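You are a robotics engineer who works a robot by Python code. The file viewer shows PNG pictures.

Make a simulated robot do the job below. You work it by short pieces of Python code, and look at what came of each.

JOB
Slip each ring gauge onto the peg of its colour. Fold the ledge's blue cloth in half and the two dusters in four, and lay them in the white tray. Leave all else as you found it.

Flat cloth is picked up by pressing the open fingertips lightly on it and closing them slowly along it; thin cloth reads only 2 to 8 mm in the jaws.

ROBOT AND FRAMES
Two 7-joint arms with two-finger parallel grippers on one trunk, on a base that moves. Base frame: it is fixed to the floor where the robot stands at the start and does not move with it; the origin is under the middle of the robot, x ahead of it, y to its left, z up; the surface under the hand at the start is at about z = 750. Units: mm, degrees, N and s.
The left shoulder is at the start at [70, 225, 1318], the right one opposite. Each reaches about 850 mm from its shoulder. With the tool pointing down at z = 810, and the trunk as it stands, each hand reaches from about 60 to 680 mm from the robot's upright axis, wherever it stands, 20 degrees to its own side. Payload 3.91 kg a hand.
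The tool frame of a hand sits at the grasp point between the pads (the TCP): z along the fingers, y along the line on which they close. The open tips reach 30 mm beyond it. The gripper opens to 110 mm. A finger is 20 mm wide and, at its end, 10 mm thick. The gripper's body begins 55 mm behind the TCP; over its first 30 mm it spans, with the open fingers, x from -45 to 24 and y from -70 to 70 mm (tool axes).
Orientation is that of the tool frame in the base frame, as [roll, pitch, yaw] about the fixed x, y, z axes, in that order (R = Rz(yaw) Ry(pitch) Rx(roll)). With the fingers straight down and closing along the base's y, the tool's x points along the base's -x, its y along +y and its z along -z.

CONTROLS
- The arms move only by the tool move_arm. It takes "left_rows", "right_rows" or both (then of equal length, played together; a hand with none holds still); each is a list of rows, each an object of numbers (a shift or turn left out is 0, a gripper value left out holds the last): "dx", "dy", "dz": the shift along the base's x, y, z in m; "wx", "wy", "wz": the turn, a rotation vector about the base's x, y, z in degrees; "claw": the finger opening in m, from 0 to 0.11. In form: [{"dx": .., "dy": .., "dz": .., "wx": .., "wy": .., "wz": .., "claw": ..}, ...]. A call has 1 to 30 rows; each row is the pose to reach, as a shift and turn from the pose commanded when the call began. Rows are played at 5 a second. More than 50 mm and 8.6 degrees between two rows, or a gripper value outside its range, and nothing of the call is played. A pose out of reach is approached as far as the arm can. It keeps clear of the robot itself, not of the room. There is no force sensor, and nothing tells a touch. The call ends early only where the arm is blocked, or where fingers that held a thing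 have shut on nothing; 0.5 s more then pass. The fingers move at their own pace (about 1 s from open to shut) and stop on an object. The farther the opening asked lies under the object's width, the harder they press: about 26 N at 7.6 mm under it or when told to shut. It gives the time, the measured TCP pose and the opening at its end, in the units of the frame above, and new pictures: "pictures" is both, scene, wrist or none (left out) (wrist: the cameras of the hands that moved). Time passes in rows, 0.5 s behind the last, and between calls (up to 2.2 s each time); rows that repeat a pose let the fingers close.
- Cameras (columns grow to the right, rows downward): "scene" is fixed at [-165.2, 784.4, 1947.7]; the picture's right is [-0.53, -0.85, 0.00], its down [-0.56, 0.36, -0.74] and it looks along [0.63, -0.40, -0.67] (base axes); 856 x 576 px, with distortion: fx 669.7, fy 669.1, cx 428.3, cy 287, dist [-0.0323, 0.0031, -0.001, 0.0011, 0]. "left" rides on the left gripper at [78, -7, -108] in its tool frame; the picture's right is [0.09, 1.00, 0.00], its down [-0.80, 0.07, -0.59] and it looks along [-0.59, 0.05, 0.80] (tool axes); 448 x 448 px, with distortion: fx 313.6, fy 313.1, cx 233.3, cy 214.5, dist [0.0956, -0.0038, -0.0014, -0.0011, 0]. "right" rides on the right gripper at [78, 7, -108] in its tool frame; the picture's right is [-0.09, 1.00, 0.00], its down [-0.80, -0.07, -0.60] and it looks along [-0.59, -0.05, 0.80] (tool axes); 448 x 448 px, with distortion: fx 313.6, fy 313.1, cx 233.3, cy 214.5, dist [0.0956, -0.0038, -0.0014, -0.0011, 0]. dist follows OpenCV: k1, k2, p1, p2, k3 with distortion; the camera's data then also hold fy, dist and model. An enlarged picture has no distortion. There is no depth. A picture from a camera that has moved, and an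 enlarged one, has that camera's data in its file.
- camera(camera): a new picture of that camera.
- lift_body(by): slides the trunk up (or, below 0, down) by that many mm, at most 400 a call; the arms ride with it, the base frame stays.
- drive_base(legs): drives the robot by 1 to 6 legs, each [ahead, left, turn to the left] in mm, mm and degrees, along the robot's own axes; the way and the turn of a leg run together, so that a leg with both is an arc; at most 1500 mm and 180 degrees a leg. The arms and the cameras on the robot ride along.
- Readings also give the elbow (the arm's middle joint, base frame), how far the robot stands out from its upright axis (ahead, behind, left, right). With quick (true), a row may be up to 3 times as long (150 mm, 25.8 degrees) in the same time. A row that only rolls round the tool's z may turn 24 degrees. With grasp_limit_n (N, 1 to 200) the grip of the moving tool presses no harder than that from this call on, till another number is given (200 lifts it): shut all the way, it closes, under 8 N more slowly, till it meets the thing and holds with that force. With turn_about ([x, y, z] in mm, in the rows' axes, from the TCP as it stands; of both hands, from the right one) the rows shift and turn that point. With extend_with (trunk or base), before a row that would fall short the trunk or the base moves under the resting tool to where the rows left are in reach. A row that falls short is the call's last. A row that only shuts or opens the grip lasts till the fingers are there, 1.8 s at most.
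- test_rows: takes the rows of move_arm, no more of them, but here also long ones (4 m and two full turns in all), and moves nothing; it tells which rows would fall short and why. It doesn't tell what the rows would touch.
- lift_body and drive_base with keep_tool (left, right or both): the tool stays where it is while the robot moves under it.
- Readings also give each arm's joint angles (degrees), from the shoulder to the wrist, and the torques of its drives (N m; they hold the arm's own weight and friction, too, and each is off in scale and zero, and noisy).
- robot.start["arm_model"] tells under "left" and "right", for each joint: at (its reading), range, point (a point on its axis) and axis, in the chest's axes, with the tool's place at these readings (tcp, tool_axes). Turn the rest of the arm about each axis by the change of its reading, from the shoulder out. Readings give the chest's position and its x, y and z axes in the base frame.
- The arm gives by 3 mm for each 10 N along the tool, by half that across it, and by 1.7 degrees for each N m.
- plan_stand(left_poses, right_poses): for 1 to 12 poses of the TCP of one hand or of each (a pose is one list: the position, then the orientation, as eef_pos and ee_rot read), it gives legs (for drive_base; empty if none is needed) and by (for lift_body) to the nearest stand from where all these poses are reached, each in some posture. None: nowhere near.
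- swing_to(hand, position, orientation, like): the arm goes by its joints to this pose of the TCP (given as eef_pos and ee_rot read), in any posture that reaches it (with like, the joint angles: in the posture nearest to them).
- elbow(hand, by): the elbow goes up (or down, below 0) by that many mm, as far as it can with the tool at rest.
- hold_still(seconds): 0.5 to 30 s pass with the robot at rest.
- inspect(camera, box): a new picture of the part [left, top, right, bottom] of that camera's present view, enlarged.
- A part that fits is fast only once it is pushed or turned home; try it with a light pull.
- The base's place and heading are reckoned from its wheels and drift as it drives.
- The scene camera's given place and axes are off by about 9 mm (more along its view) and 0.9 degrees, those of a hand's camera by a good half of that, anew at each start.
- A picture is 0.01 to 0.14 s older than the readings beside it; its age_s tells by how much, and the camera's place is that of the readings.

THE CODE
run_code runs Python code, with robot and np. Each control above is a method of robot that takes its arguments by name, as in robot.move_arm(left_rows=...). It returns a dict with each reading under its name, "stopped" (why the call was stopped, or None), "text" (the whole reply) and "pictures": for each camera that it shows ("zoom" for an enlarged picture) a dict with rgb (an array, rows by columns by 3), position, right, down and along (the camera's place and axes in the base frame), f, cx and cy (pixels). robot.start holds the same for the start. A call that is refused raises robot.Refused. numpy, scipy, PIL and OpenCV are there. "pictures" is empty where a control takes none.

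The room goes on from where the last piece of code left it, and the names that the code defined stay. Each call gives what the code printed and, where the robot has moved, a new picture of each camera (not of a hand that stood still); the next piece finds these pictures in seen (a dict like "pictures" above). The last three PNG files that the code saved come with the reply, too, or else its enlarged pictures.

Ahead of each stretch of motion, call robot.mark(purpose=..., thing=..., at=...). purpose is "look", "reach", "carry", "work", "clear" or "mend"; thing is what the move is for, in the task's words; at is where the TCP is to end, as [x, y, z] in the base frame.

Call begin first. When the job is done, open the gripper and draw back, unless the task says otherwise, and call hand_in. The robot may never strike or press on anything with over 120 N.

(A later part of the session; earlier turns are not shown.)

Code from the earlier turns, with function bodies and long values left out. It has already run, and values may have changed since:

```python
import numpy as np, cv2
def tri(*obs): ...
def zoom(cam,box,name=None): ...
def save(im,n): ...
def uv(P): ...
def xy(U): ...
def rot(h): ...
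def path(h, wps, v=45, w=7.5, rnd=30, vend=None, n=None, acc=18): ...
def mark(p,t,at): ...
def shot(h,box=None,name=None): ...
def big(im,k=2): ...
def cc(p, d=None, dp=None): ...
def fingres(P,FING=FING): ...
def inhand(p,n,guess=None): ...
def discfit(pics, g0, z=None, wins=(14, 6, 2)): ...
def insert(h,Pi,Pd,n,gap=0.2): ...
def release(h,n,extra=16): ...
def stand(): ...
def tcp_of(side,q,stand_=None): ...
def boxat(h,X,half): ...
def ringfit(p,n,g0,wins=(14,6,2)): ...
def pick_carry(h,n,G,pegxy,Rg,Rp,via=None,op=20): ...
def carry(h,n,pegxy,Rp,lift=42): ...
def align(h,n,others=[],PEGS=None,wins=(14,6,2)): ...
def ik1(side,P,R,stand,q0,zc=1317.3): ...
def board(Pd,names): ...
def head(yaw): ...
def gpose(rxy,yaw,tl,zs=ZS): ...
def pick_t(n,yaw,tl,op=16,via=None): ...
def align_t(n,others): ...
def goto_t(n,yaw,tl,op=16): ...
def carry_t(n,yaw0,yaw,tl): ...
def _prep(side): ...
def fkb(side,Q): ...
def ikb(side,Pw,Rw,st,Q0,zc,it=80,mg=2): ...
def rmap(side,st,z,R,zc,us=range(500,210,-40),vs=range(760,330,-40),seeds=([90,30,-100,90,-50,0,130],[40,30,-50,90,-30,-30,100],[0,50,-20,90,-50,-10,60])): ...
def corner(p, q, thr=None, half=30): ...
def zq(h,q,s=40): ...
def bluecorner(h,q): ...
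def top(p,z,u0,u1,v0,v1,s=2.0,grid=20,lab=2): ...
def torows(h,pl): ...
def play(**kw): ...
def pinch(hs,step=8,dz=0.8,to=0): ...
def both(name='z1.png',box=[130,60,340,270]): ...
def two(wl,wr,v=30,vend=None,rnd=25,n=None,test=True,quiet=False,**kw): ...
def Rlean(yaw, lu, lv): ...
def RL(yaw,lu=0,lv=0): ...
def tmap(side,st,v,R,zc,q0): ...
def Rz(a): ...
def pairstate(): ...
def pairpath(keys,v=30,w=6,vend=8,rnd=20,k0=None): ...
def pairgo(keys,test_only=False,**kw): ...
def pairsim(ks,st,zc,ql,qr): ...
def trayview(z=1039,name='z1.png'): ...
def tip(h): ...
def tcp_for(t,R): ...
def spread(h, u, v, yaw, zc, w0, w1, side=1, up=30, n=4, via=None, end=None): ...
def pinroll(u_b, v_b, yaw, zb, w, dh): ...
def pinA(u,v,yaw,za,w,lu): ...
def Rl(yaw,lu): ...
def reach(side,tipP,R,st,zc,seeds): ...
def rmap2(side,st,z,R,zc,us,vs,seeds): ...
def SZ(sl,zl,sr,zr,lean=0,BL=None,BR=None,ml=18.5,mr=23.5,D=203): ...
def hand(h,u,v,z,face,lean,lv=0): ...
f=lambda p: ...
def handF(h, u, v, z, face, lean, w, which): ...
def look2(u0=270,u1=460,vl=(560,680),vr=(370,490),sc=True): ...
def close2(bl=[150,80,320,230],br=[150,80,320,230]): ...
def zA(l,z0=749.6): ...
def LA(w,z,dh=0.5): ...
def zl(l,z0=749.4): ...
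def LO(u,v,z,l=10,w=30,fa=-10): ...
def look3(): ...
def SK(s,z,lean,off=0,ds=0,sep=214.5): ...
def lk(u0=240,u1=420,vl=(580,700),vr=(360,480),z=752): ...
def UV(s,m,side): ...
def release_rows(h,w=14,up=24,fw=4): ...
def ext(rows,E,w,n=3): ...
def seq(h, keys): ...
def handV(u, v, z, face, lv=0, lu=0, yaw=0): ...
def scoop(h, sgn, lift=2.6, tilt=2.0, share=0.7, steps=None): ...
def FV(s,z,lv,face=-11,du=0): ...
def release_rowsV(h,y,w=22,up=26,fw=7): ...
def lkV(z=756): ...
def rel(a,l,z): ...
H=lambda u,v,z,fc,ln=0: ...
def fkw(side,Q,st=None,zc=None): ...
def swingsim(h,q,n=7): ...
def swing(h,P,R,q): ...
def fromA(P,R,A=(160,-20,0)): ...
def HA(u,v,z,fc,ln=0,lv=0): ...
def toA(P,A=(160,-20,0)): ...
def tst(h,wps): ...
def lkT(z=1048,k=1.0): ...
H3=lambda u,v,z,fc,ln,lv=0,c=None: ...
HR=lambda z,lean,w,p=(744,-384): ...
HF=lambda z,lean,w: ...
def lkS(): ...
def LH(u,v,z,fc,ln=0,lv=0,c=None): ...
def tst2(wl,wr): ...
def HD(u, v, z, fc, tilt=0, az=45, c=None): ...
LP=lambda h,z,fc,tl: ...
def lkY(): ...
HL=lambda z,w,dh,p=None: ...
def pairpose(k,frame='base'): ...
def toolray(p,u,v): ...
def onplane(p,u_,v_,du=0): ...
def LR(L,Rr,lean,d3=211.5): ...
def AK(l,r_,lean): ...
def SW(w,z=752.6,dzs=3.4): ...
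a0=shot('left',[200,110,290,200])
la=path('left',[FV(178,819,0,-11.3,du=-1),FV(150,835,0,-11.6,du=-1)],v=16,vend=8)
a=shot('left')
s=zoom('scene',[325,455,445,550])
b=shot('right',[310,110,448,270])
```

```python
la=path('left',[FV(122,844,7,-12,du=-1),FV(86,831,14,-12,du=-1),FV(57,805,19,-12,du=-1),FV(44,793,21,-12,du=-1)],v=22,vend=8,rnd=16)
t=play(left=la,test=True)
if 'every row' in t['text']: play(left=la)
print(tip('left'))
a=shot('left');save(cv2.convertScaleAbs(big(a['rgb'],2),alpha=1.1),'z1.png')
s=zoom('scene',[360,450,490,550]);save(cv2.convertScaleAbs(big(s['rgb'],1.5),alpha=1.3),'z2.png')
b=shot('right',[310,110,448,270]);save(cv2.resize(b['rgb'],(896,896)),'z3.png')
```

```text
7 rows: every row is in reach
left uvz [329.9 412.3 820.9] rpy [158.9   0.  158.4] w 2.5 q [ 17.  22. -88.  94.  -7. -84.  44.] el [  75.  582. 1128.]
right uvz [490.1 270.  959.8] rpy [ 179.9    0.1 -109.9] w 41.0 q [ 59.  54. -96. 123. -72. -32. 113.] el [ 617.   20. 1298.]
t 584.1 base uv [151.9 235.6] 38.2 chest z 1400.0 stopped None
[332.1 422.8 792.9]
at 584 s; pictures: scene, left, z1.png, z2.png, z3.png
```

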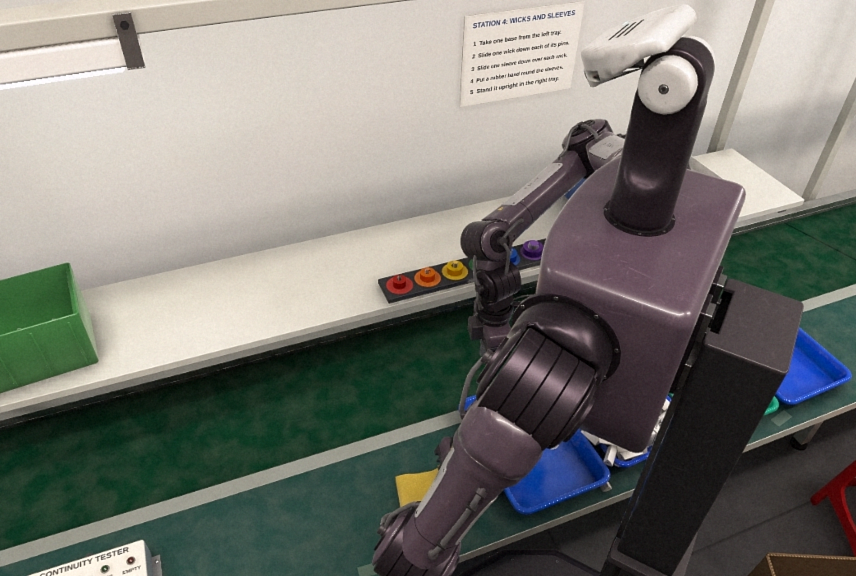

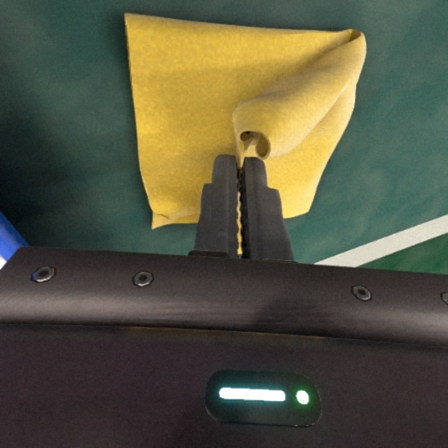

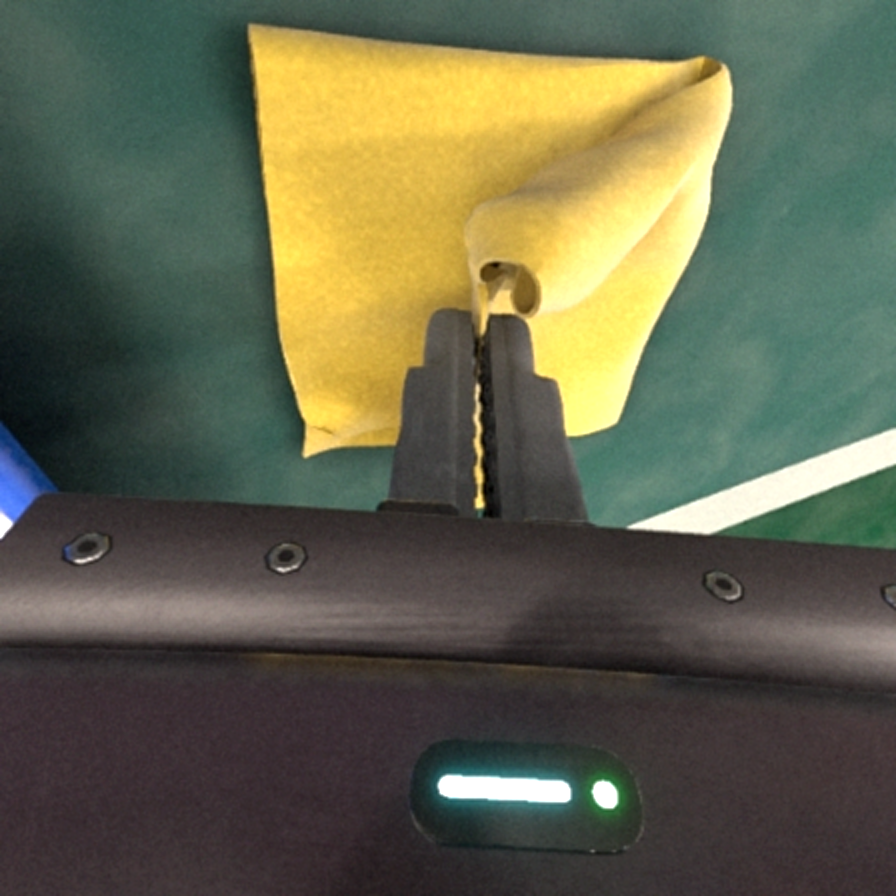

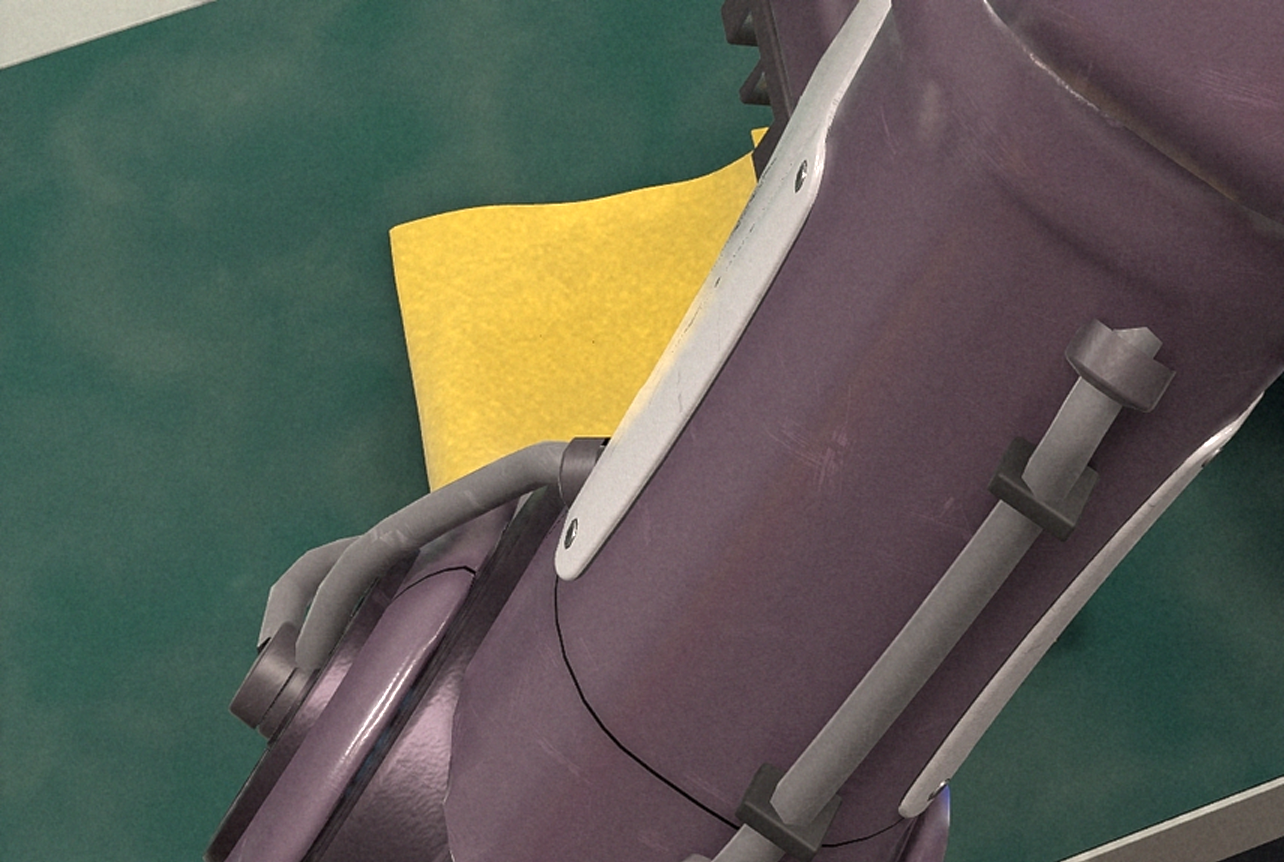

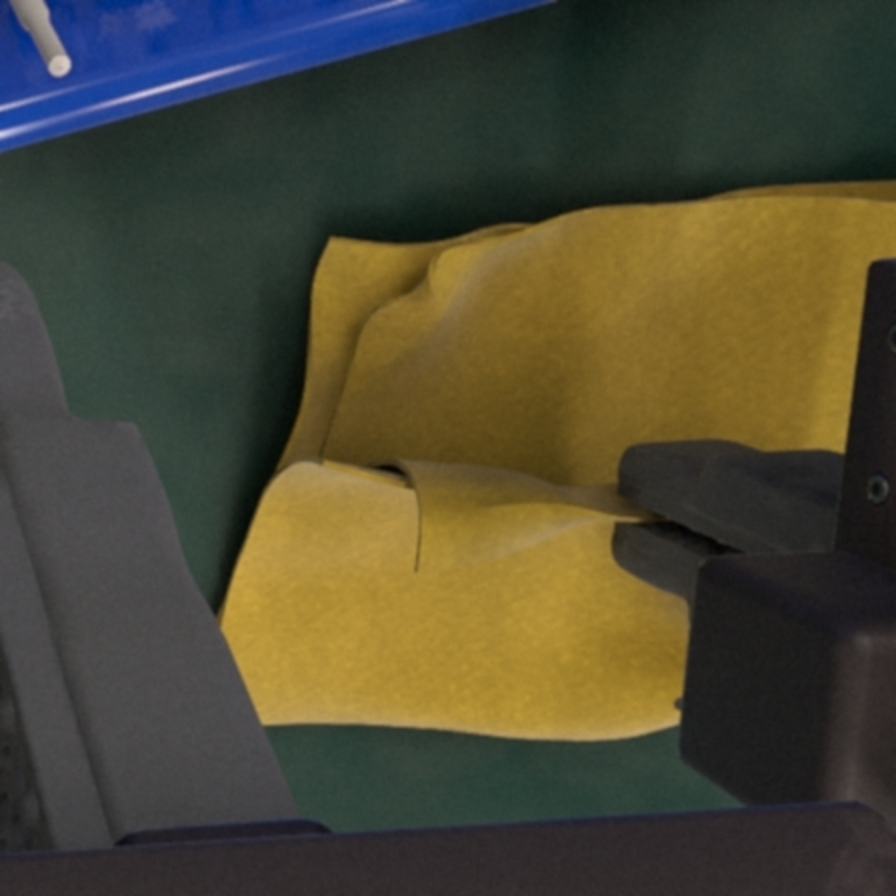

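```python
a2=shot('left',[200,10,390,200]);save(cv2.convertScaleAbs(big(a2['rgb'],2),alpha=1.1),'z1.png')
b2=shot('right',[335,165,430,250]);save(cv2.convertScaleAbs(cv2.resize(b2['rgb'],(896,896)),alpha=1.5),'z2.png')
a3=shot('left',[215,110,295,190]);save(cv2.convertScaleAbs(big(a3['rgb'],2),alpha=1.1),'z3.png')
```

```text
at 584 s; pictures: z1.png, z2.png, z3.png
```

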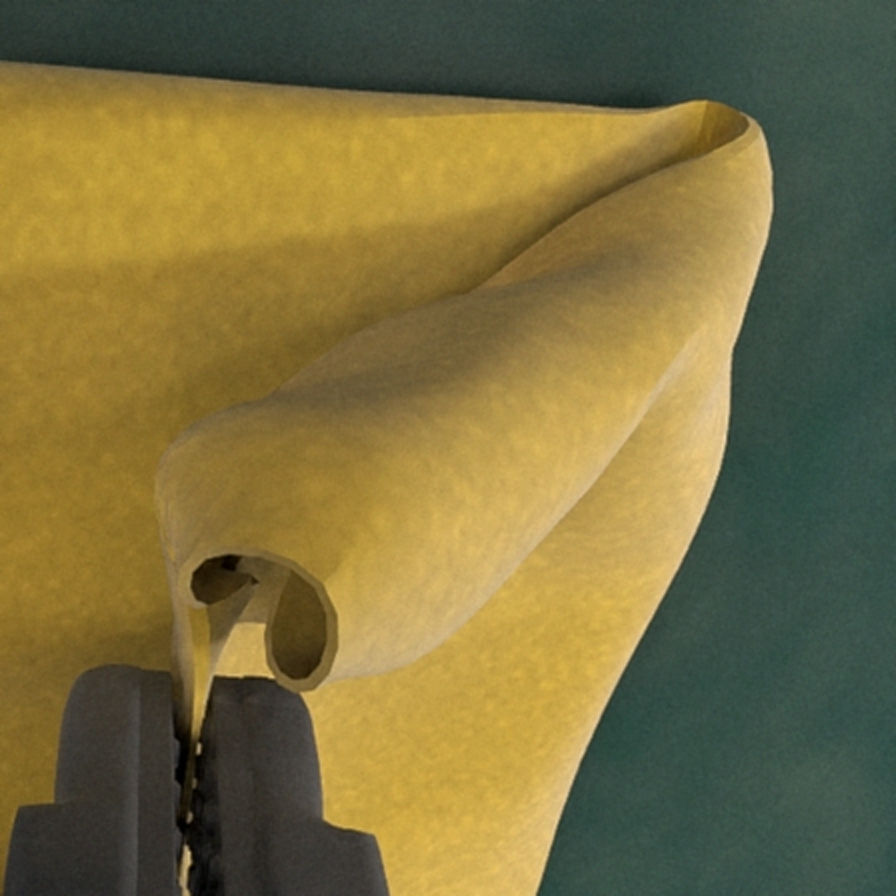

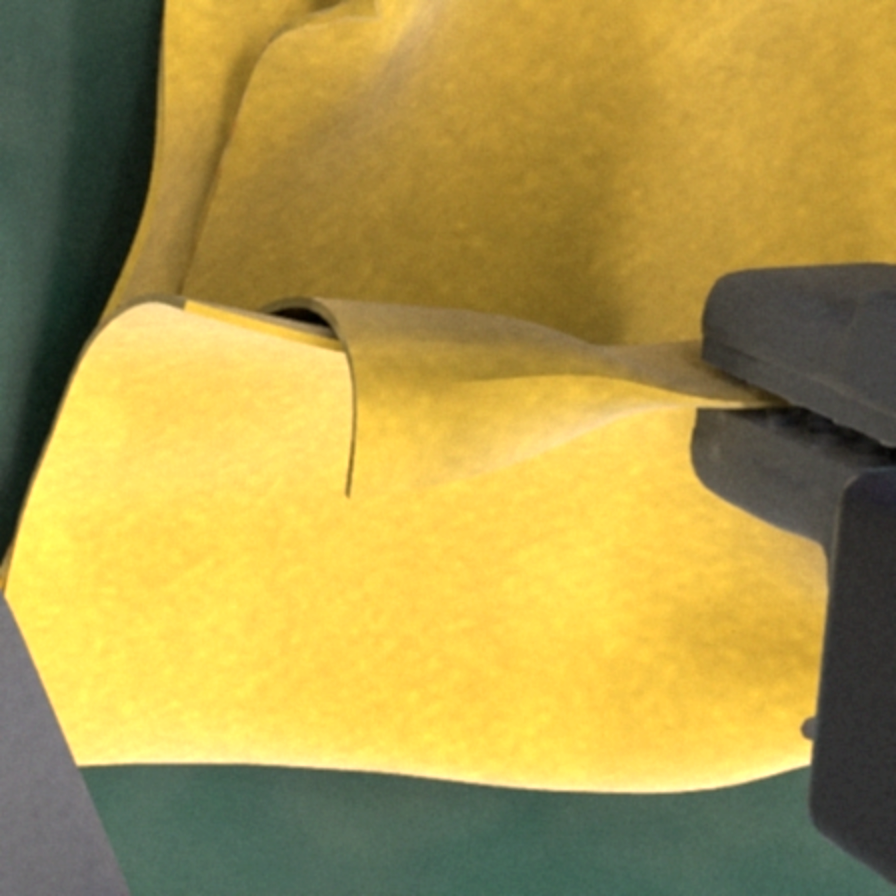

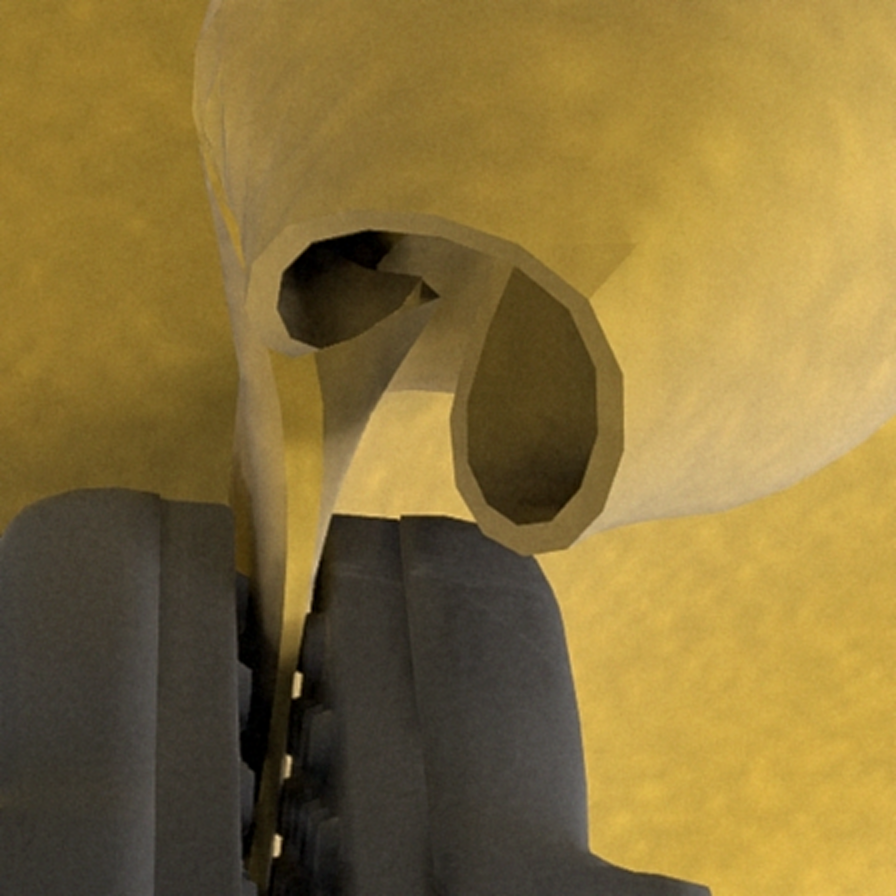

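```python
la=path('left',[FV(31,781,24,-12,du=-1),FV(22,766,27,-12,du=-1)],v=12,vend=6)
play(left=la);print(tip('left'))
mark('clear','yellow duster',FV(8,800,20,-12)[0])
rows=release_rowsV('left',rot('left')[:,1],w=22,up=28,fw=8)
t=play(left=rows,test=True)
if 'every row' in t['text']: play(left=rows)
a=shot('left');save(cv2.convertScaleAbs(big(a['rgb'],2),alpha=1.1),'z1.png')
s=zoom('scene',[360,450,490,550]);save(cv2.convertScaleAbs(big(s['rgb'],1.5),alpha=1.3),'z2.png')
b=shot('right',[310,110,448,270]);save(cv2.convertScaleAbs(cv2.resize(b['rgb'],(896,896)),alpha=1.3),'z3.png')
```

```text
left uvz [324.  388.1 793.5] rpy [153.4   0.  158. ] w 2.5 q [  21.   15. -100.   84.   -2.  -86.   50.] el [ 113.  564. 1124.]
right uvz [490.1 270.  959.8] rpy [ 179.9    0.1 -109.9] w 41.0 q [ 59.  54. -96. 123. -72. -32. 113.] el [ 617.   20. 1298.]
t 585.5 base uv [151.9 235.6] 38.2 chest z 1400.0 stopped None
[326.8 401.2 766.7]
6 rows: every row is in reach
left uvz [321.1 374.6 822. ] rpy [152.9   0.  157.9] w 22.5 q [  21.   16. -100.   90.   -2.  -91.   50.] el [ 112.  566. 1125.]
right uvz [490.  269.8 959.7] rpy [ 179.9    0.1 -109.9] w 41.0 q [ 59.  54. -96. 123. -72. -32. 113.] el [ 617.   20. 1298.]
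t 587.2 base uv [151.9 235.6] 38.2 chest z 1399.9 stopped None
at 587 s; pictures: scene, left, z1.png, z2.png, z3.png
```

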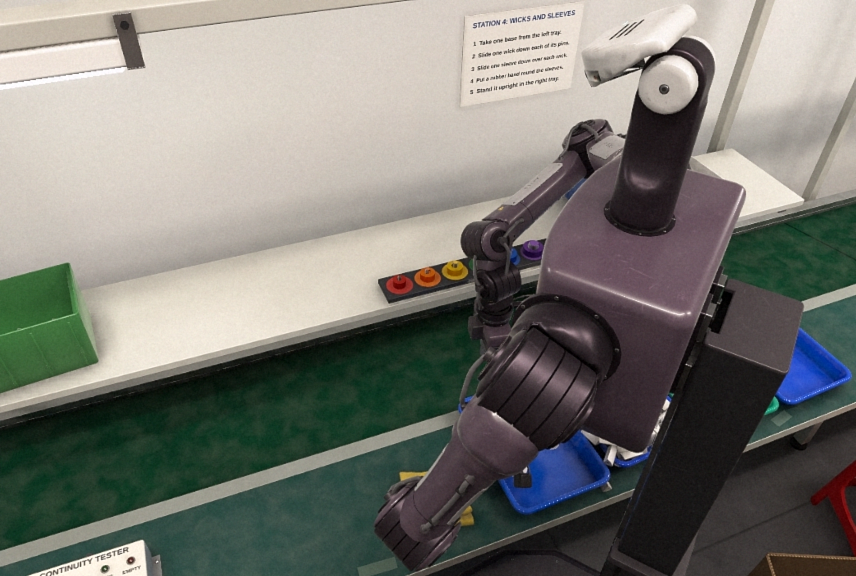

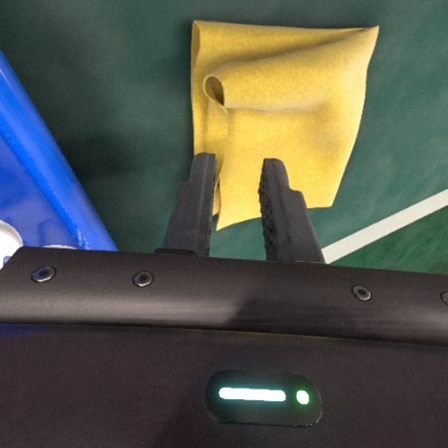

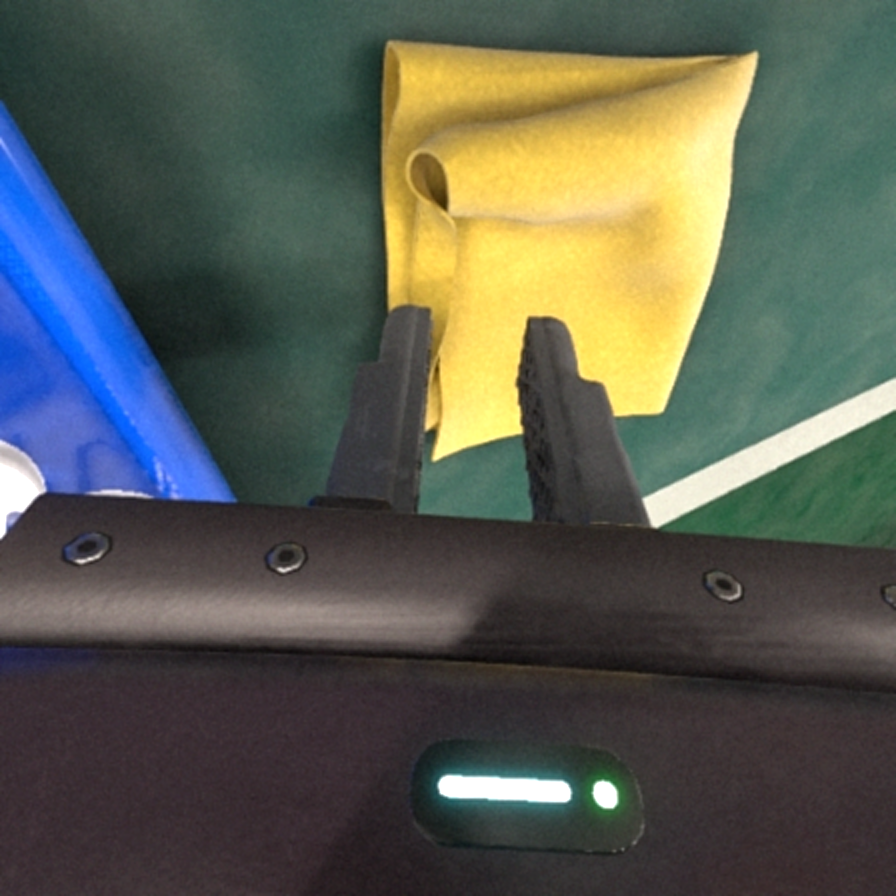

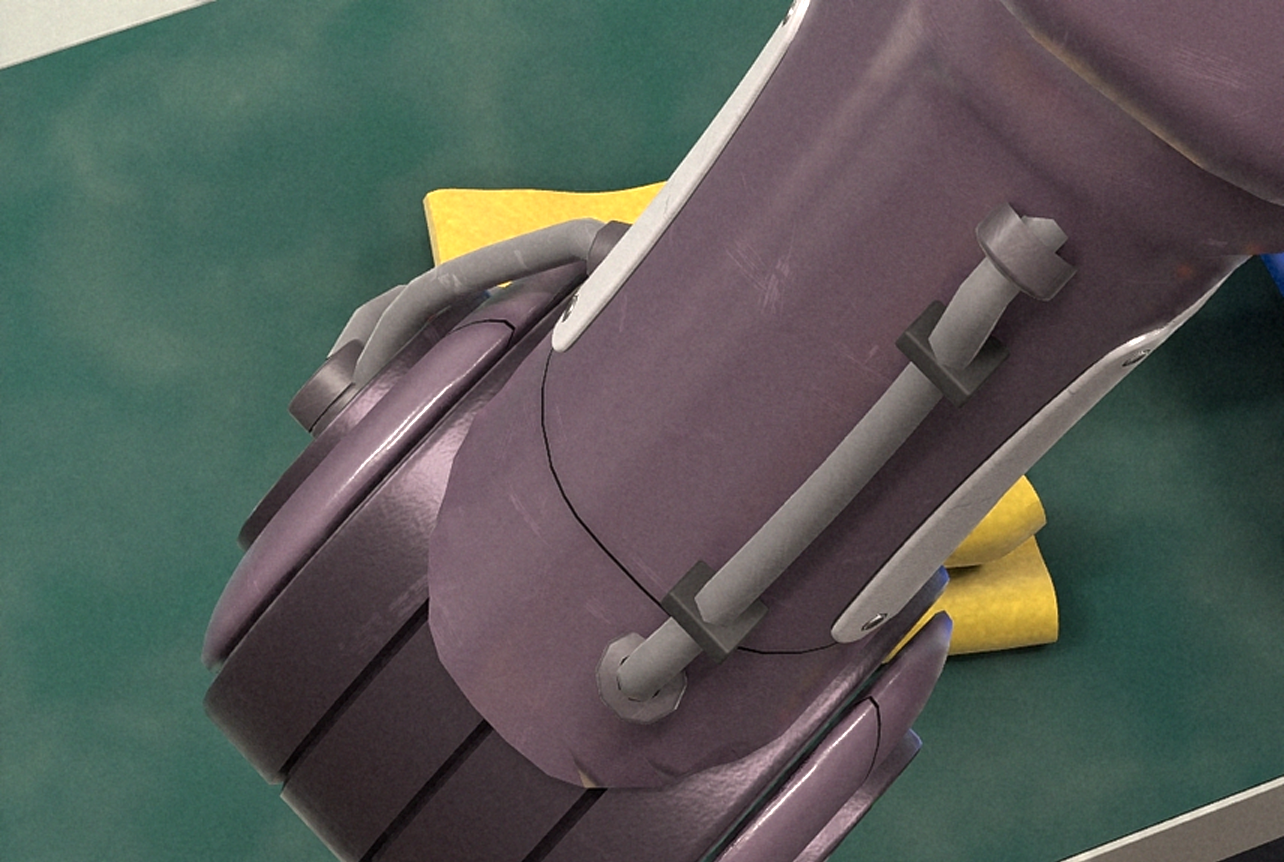

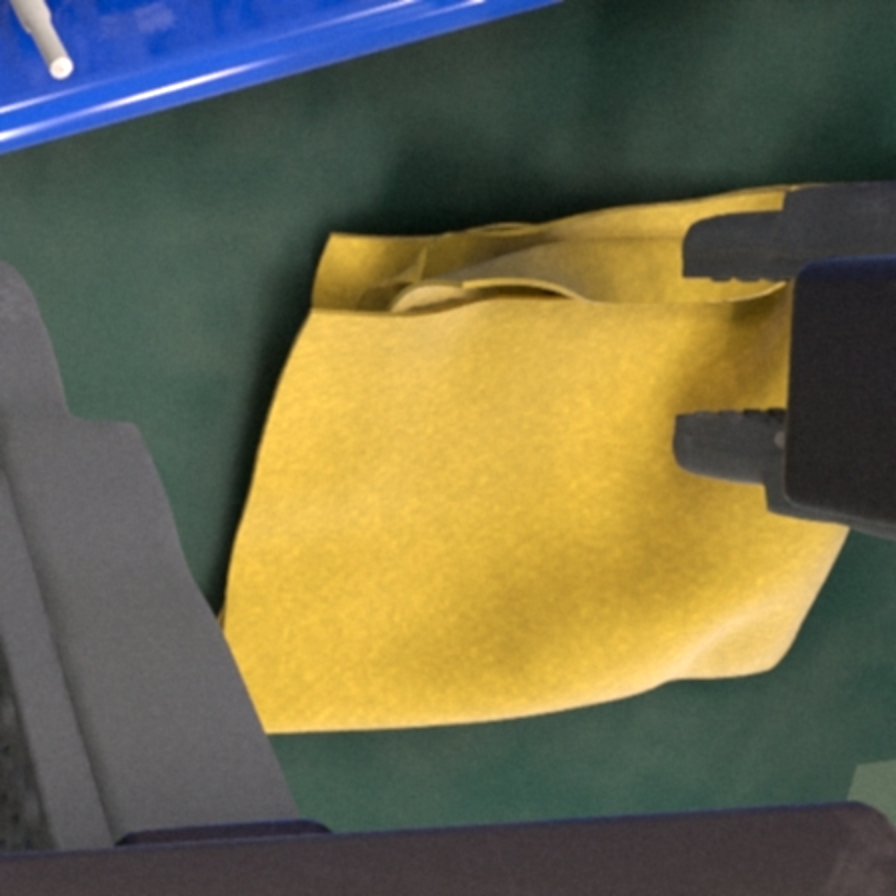

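```python
a2=shot('left',[170,0,400,230]);save(cv2.convertScaleAbs(big(a2['rgb'],2),alpha=1.0),'z1.png')
save(cv2.convertScaleAbs(np.hstack([top(a,760,240,440,350,530,4),top(b,760,240,440,350,530,4)]),alpha=1.0),'z3.png')
A=cc(a);S=cc(s);B=cc(b)
X,e_=tri((A,413/2,158/2),(S,1044/1.5,521/1.5));print(uv(X),e_)
X,e_=tri((A,388/2,42/2),(S,1057/1.5,640/1.5));print('near right',uv(X),e_)
X,e_=tri((A,663/2,412/2),(S,426/1.5,193/1.5));print('far left',uv(X),e_)
kb=b['rgb'].shape[0]/896;print(b['rgb'].shape)
X,e_=tri((A,433/2,461/2),(B,313*kb,309*kb));print('far right top',uv(X),e_)
X,e_=tri((A,757/2,53/2),(B,777*kb,666*kb));print('near left',uv(X),e_)
b2=shot('right',[345,140,435,230]);save(cv2.convertScaleAbs(big(b2['rgb'],2),alpha=1.5),'z2.png')
```

```text
[287.1 389.8 767.8] [1.1, 1.1]
near right [267.1 394.2 752. ] [1.3, 1.3]
far left [421.  489.8 760.6] [0.5, 0.5]
(448, 448, 3)
far right top [390.7 381.4 761.1] [0.8, 0.8]
near left [290.5 507.9 754.4] [1.0, 1.0]
at 587 s; pictures: z1.png, z3.png, z2.png
```

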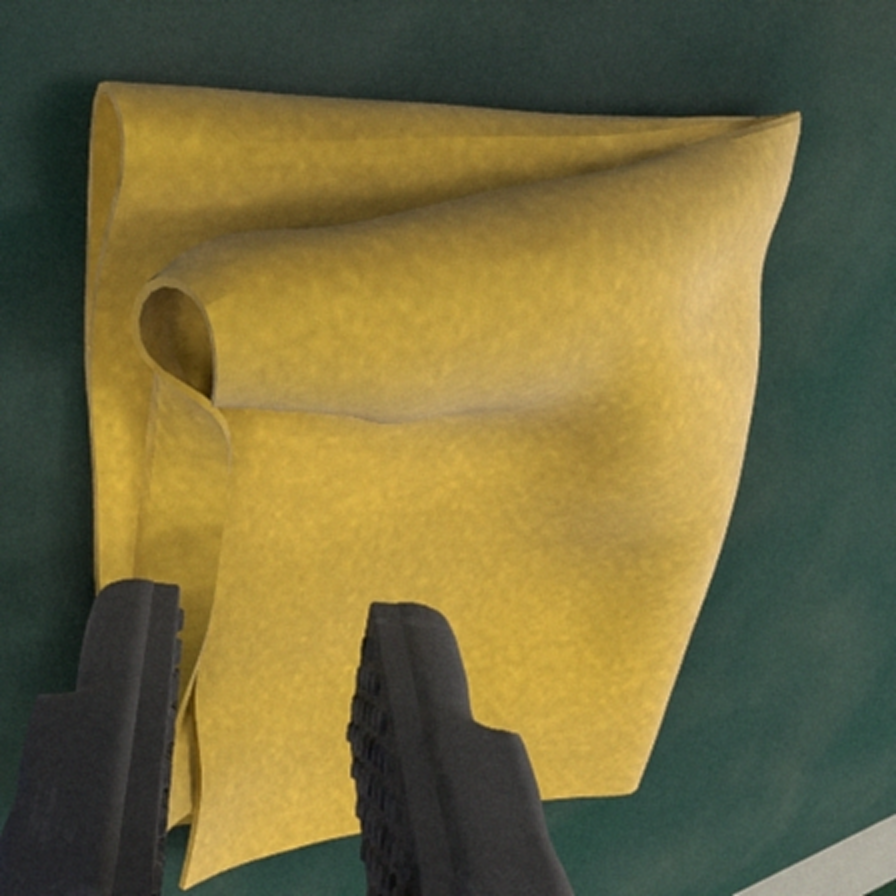

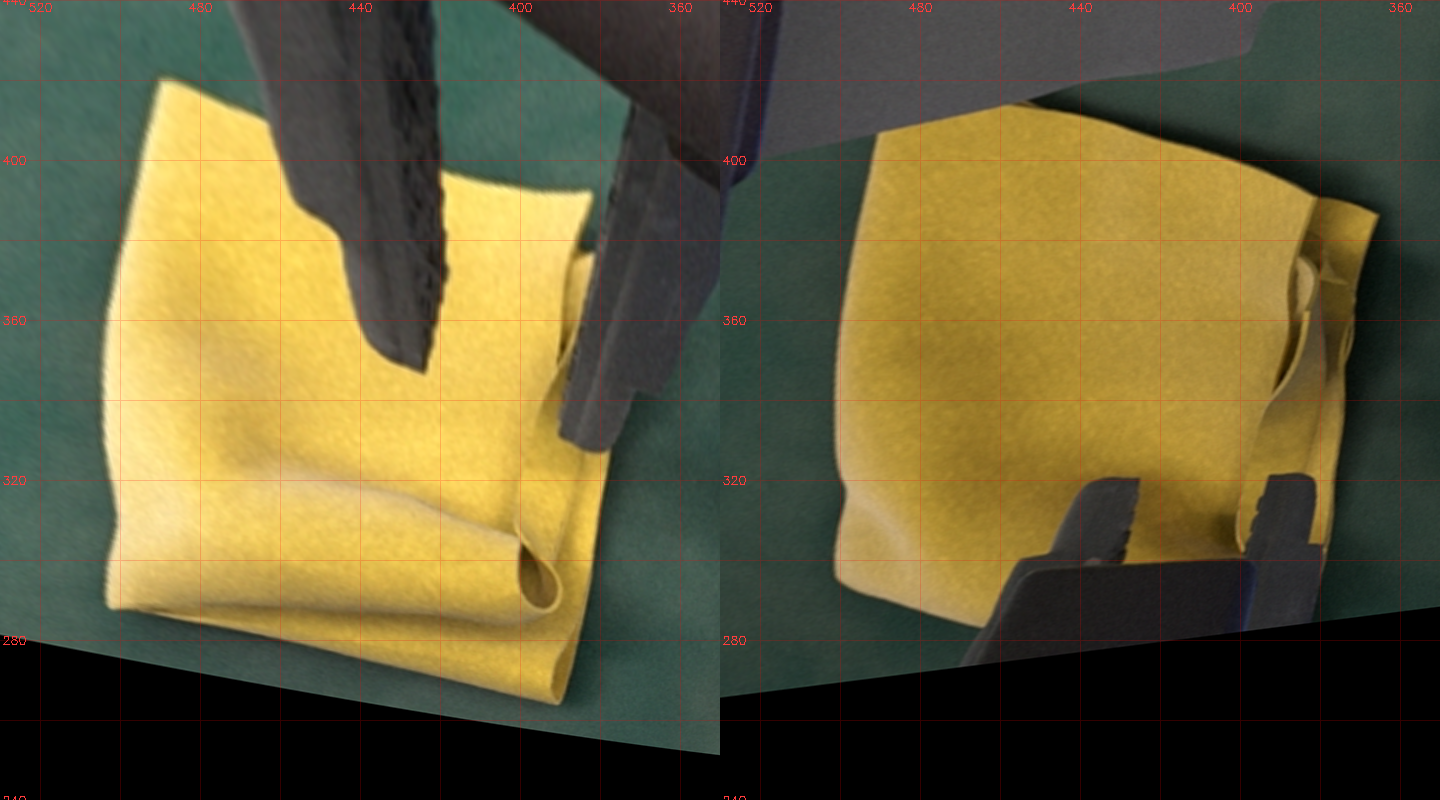

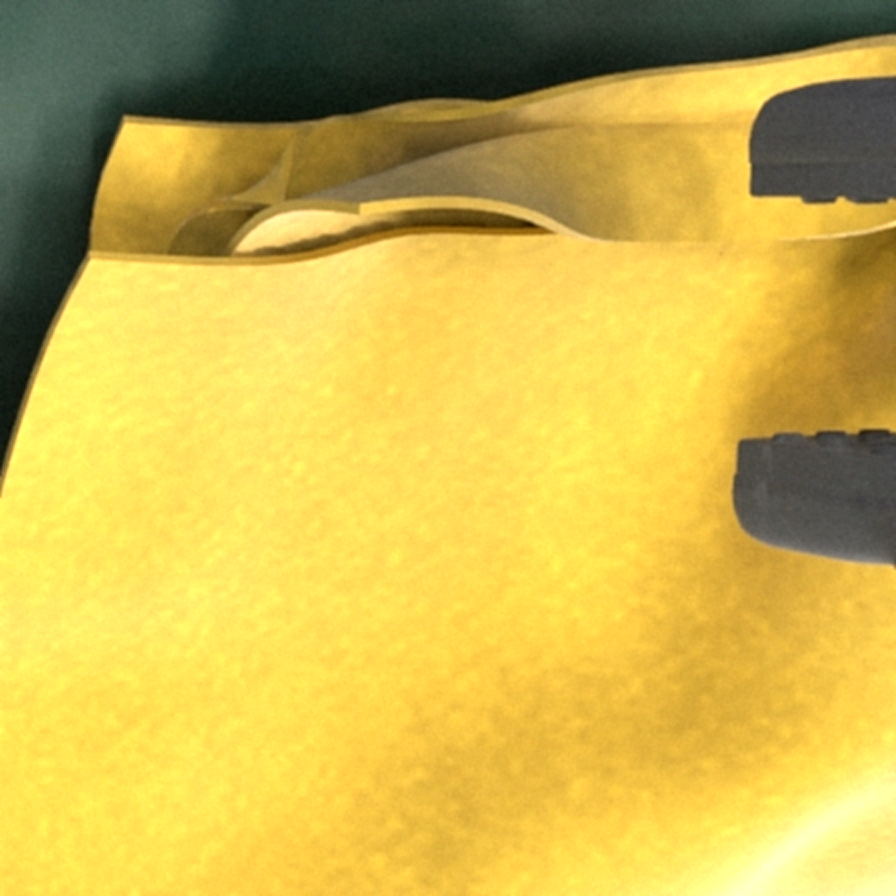

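```python
def SV(w,z=752.9,P=(336,441),dzs=3.6,face=-12):
    lv=-float(np.degrees(np.arcsin(dzs/(w+8))));R=Rz(face-9.8)@Rlean(0,0,lv)
    return xy([P[0],P[1],z])-R[:,1]*w/2-30*R[:,2],R,float(w)
mark('mend','yellow duster, open the lip',SV(80)[0])
m1=handV(328,412,796,-12,10)
rows=path('left',[(m1[0],m1[1],22.),SV(22,772)],v=30,w=8,vend=12)
rows+=[SV(22,763),SV(22,757),SV(22)]
rows+=[SV(w) for w in np.linspace(22,82,7)[1:]];rows.append(rows[-1])
rows+=[SV(82,765),SV(82,795)]
t=play(left=rows,test=True)
if 'every row' in t['text']: play(left=rows)
a=shot('left');save(cv2.convertScaleAbs(big(a['rgb'],2),alpha=1.1),'z1.png')
b=shot('right',[310,110,448,270]);save(cv2.convertScaleAbs(cv2.resize(b['rgb'],(896,896)),alpha=1.3),'z2.png')
save(cv2.convertScaleAbs(np.hstack([top(a,760,240,440,350,530,4),top(b,760,240,440,350,530,4)]),alpha=1.0),'z3.png')
```

```text
18 rows: every row is in reach
left uvz [327.2 403.  826.3] rpy [-177.4    0.   158.3] w 81.5 q [-11.  16. -43.  97. -28. -77.  23.] el [  -7.  482. 1110.]
right uvz [490.2 270.2 959.7] rpy [ 179.9    0.  -109.9] w 41.0 q [ 59.  54. -96. 123. -72. -32. 113.] el [ 617.   20. 1298.]
t 591.4 base uv [151.9 235.6] 38.2 chest z 1399.9 stopped None
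at 591 s; pictures: scene, left, z1.png, z2.png, z3.png
```

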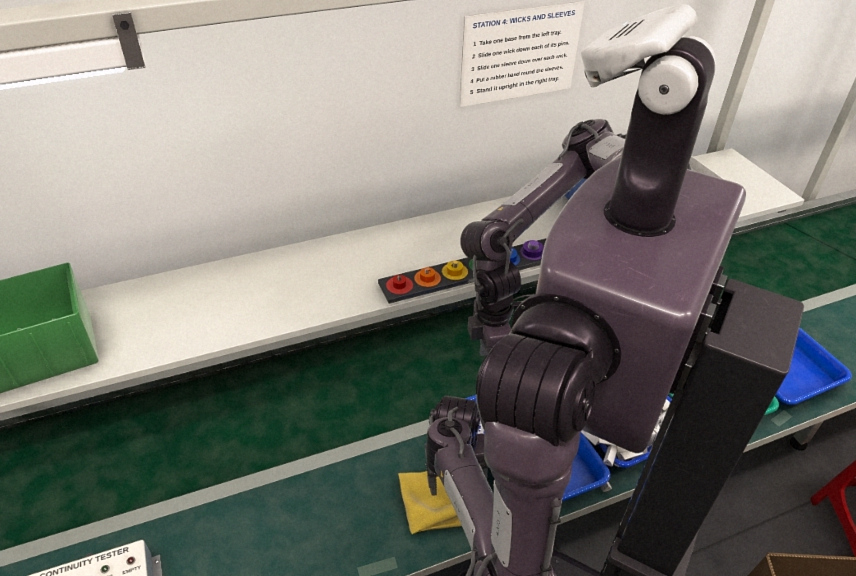

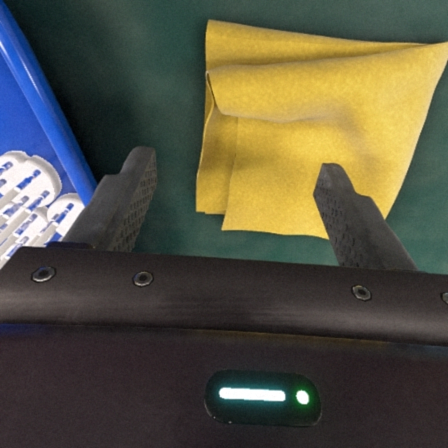

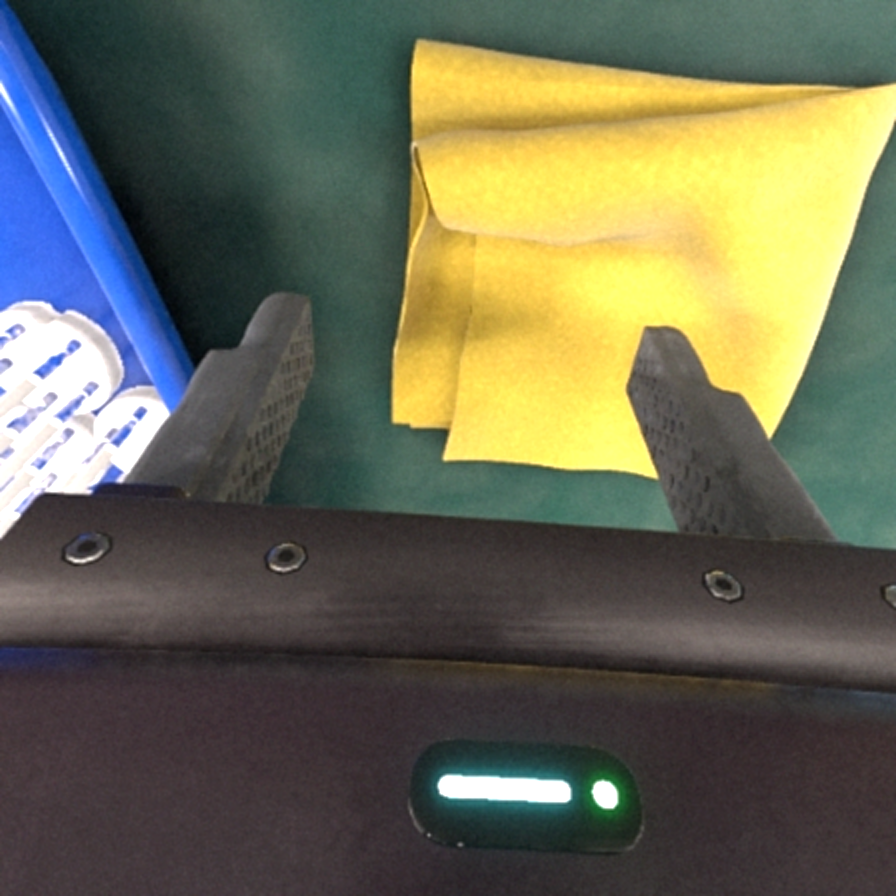

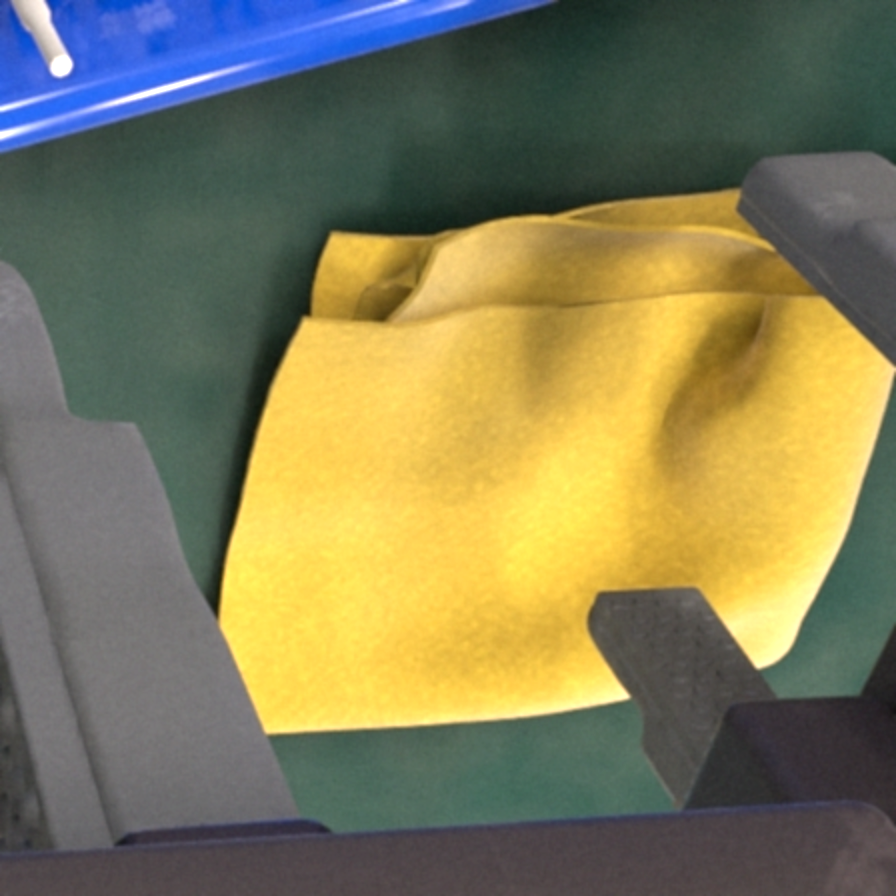

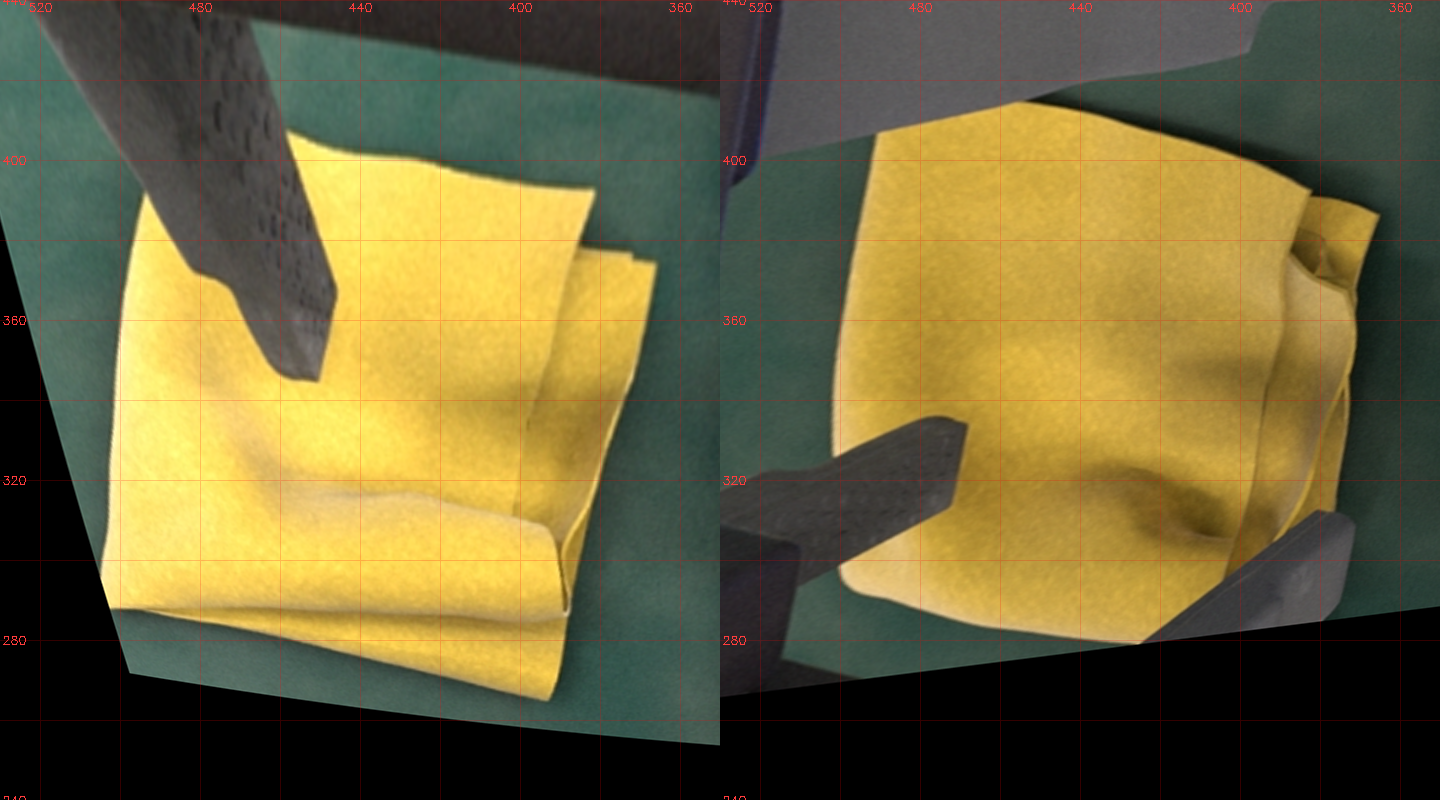

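```python
def SW(w,z=752.7,dzs=4.4): return handF('left',364,416,z,-8,-float(np.degrees(np.arcsin(dzs/(w+8)))),float(w),+1)
mark('mend','yellow duster, smooth the near edge',SW(109)[0])
m1=handV(340,410,800,-55,0)
rows=path('left',[(m1[0],m1[1],40.),SW(22,774)],v=30,w=8.2,vend=14)
rows+=[SW(22,764),SW(22,757),SW(22)]
rows+=[SW(w) for w in np.linspace(22,109,10)[1:]];rows.append(rows[-1])
rows+=[SW(109,766),SW(109,795)]
t=play(left=rows,test=True)
if 'every row' in t['text']: play(left=rows)
a=shot('left');save(cv2.convertScaleAbs(big(a['rgb'],2),alpha=1.1),'z1.png')
b=shot('right',[310,110,448,270]);save(cv2.convertScaleAbs(cv2.resize(b['rgb'],(896,896)),alpha=1.3),'z2.png')
save(cv2.convertScaleAbs(np.hstack([top(a,760,240,440,350,530,4),top(b,760,240,440,350,530,4)]),alpha=1.0),'z3.png')
```

```text
27 rows: every row is in reach
left uvz [311.7 423.  827.6] rpy [-178.    0.   72.] w 109.5 q [  6.  23. -56.  94. -62. -70. -19.] el [  37.  560. 1120.]
right uvz [489.7 269.9 959.9] rpy [ 179.9    0.1 -109.9] w 41.0 q [ 59.  54. -96. 123. -72. -32. 113.] el [ 617.   20. 1298.]
t 597.3 base uv [151.8 235.6] 38.2 chest z 1399.9 stopped None
at 597 s; pictures: scene, left, z1.png, z2.png, z3.png
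```

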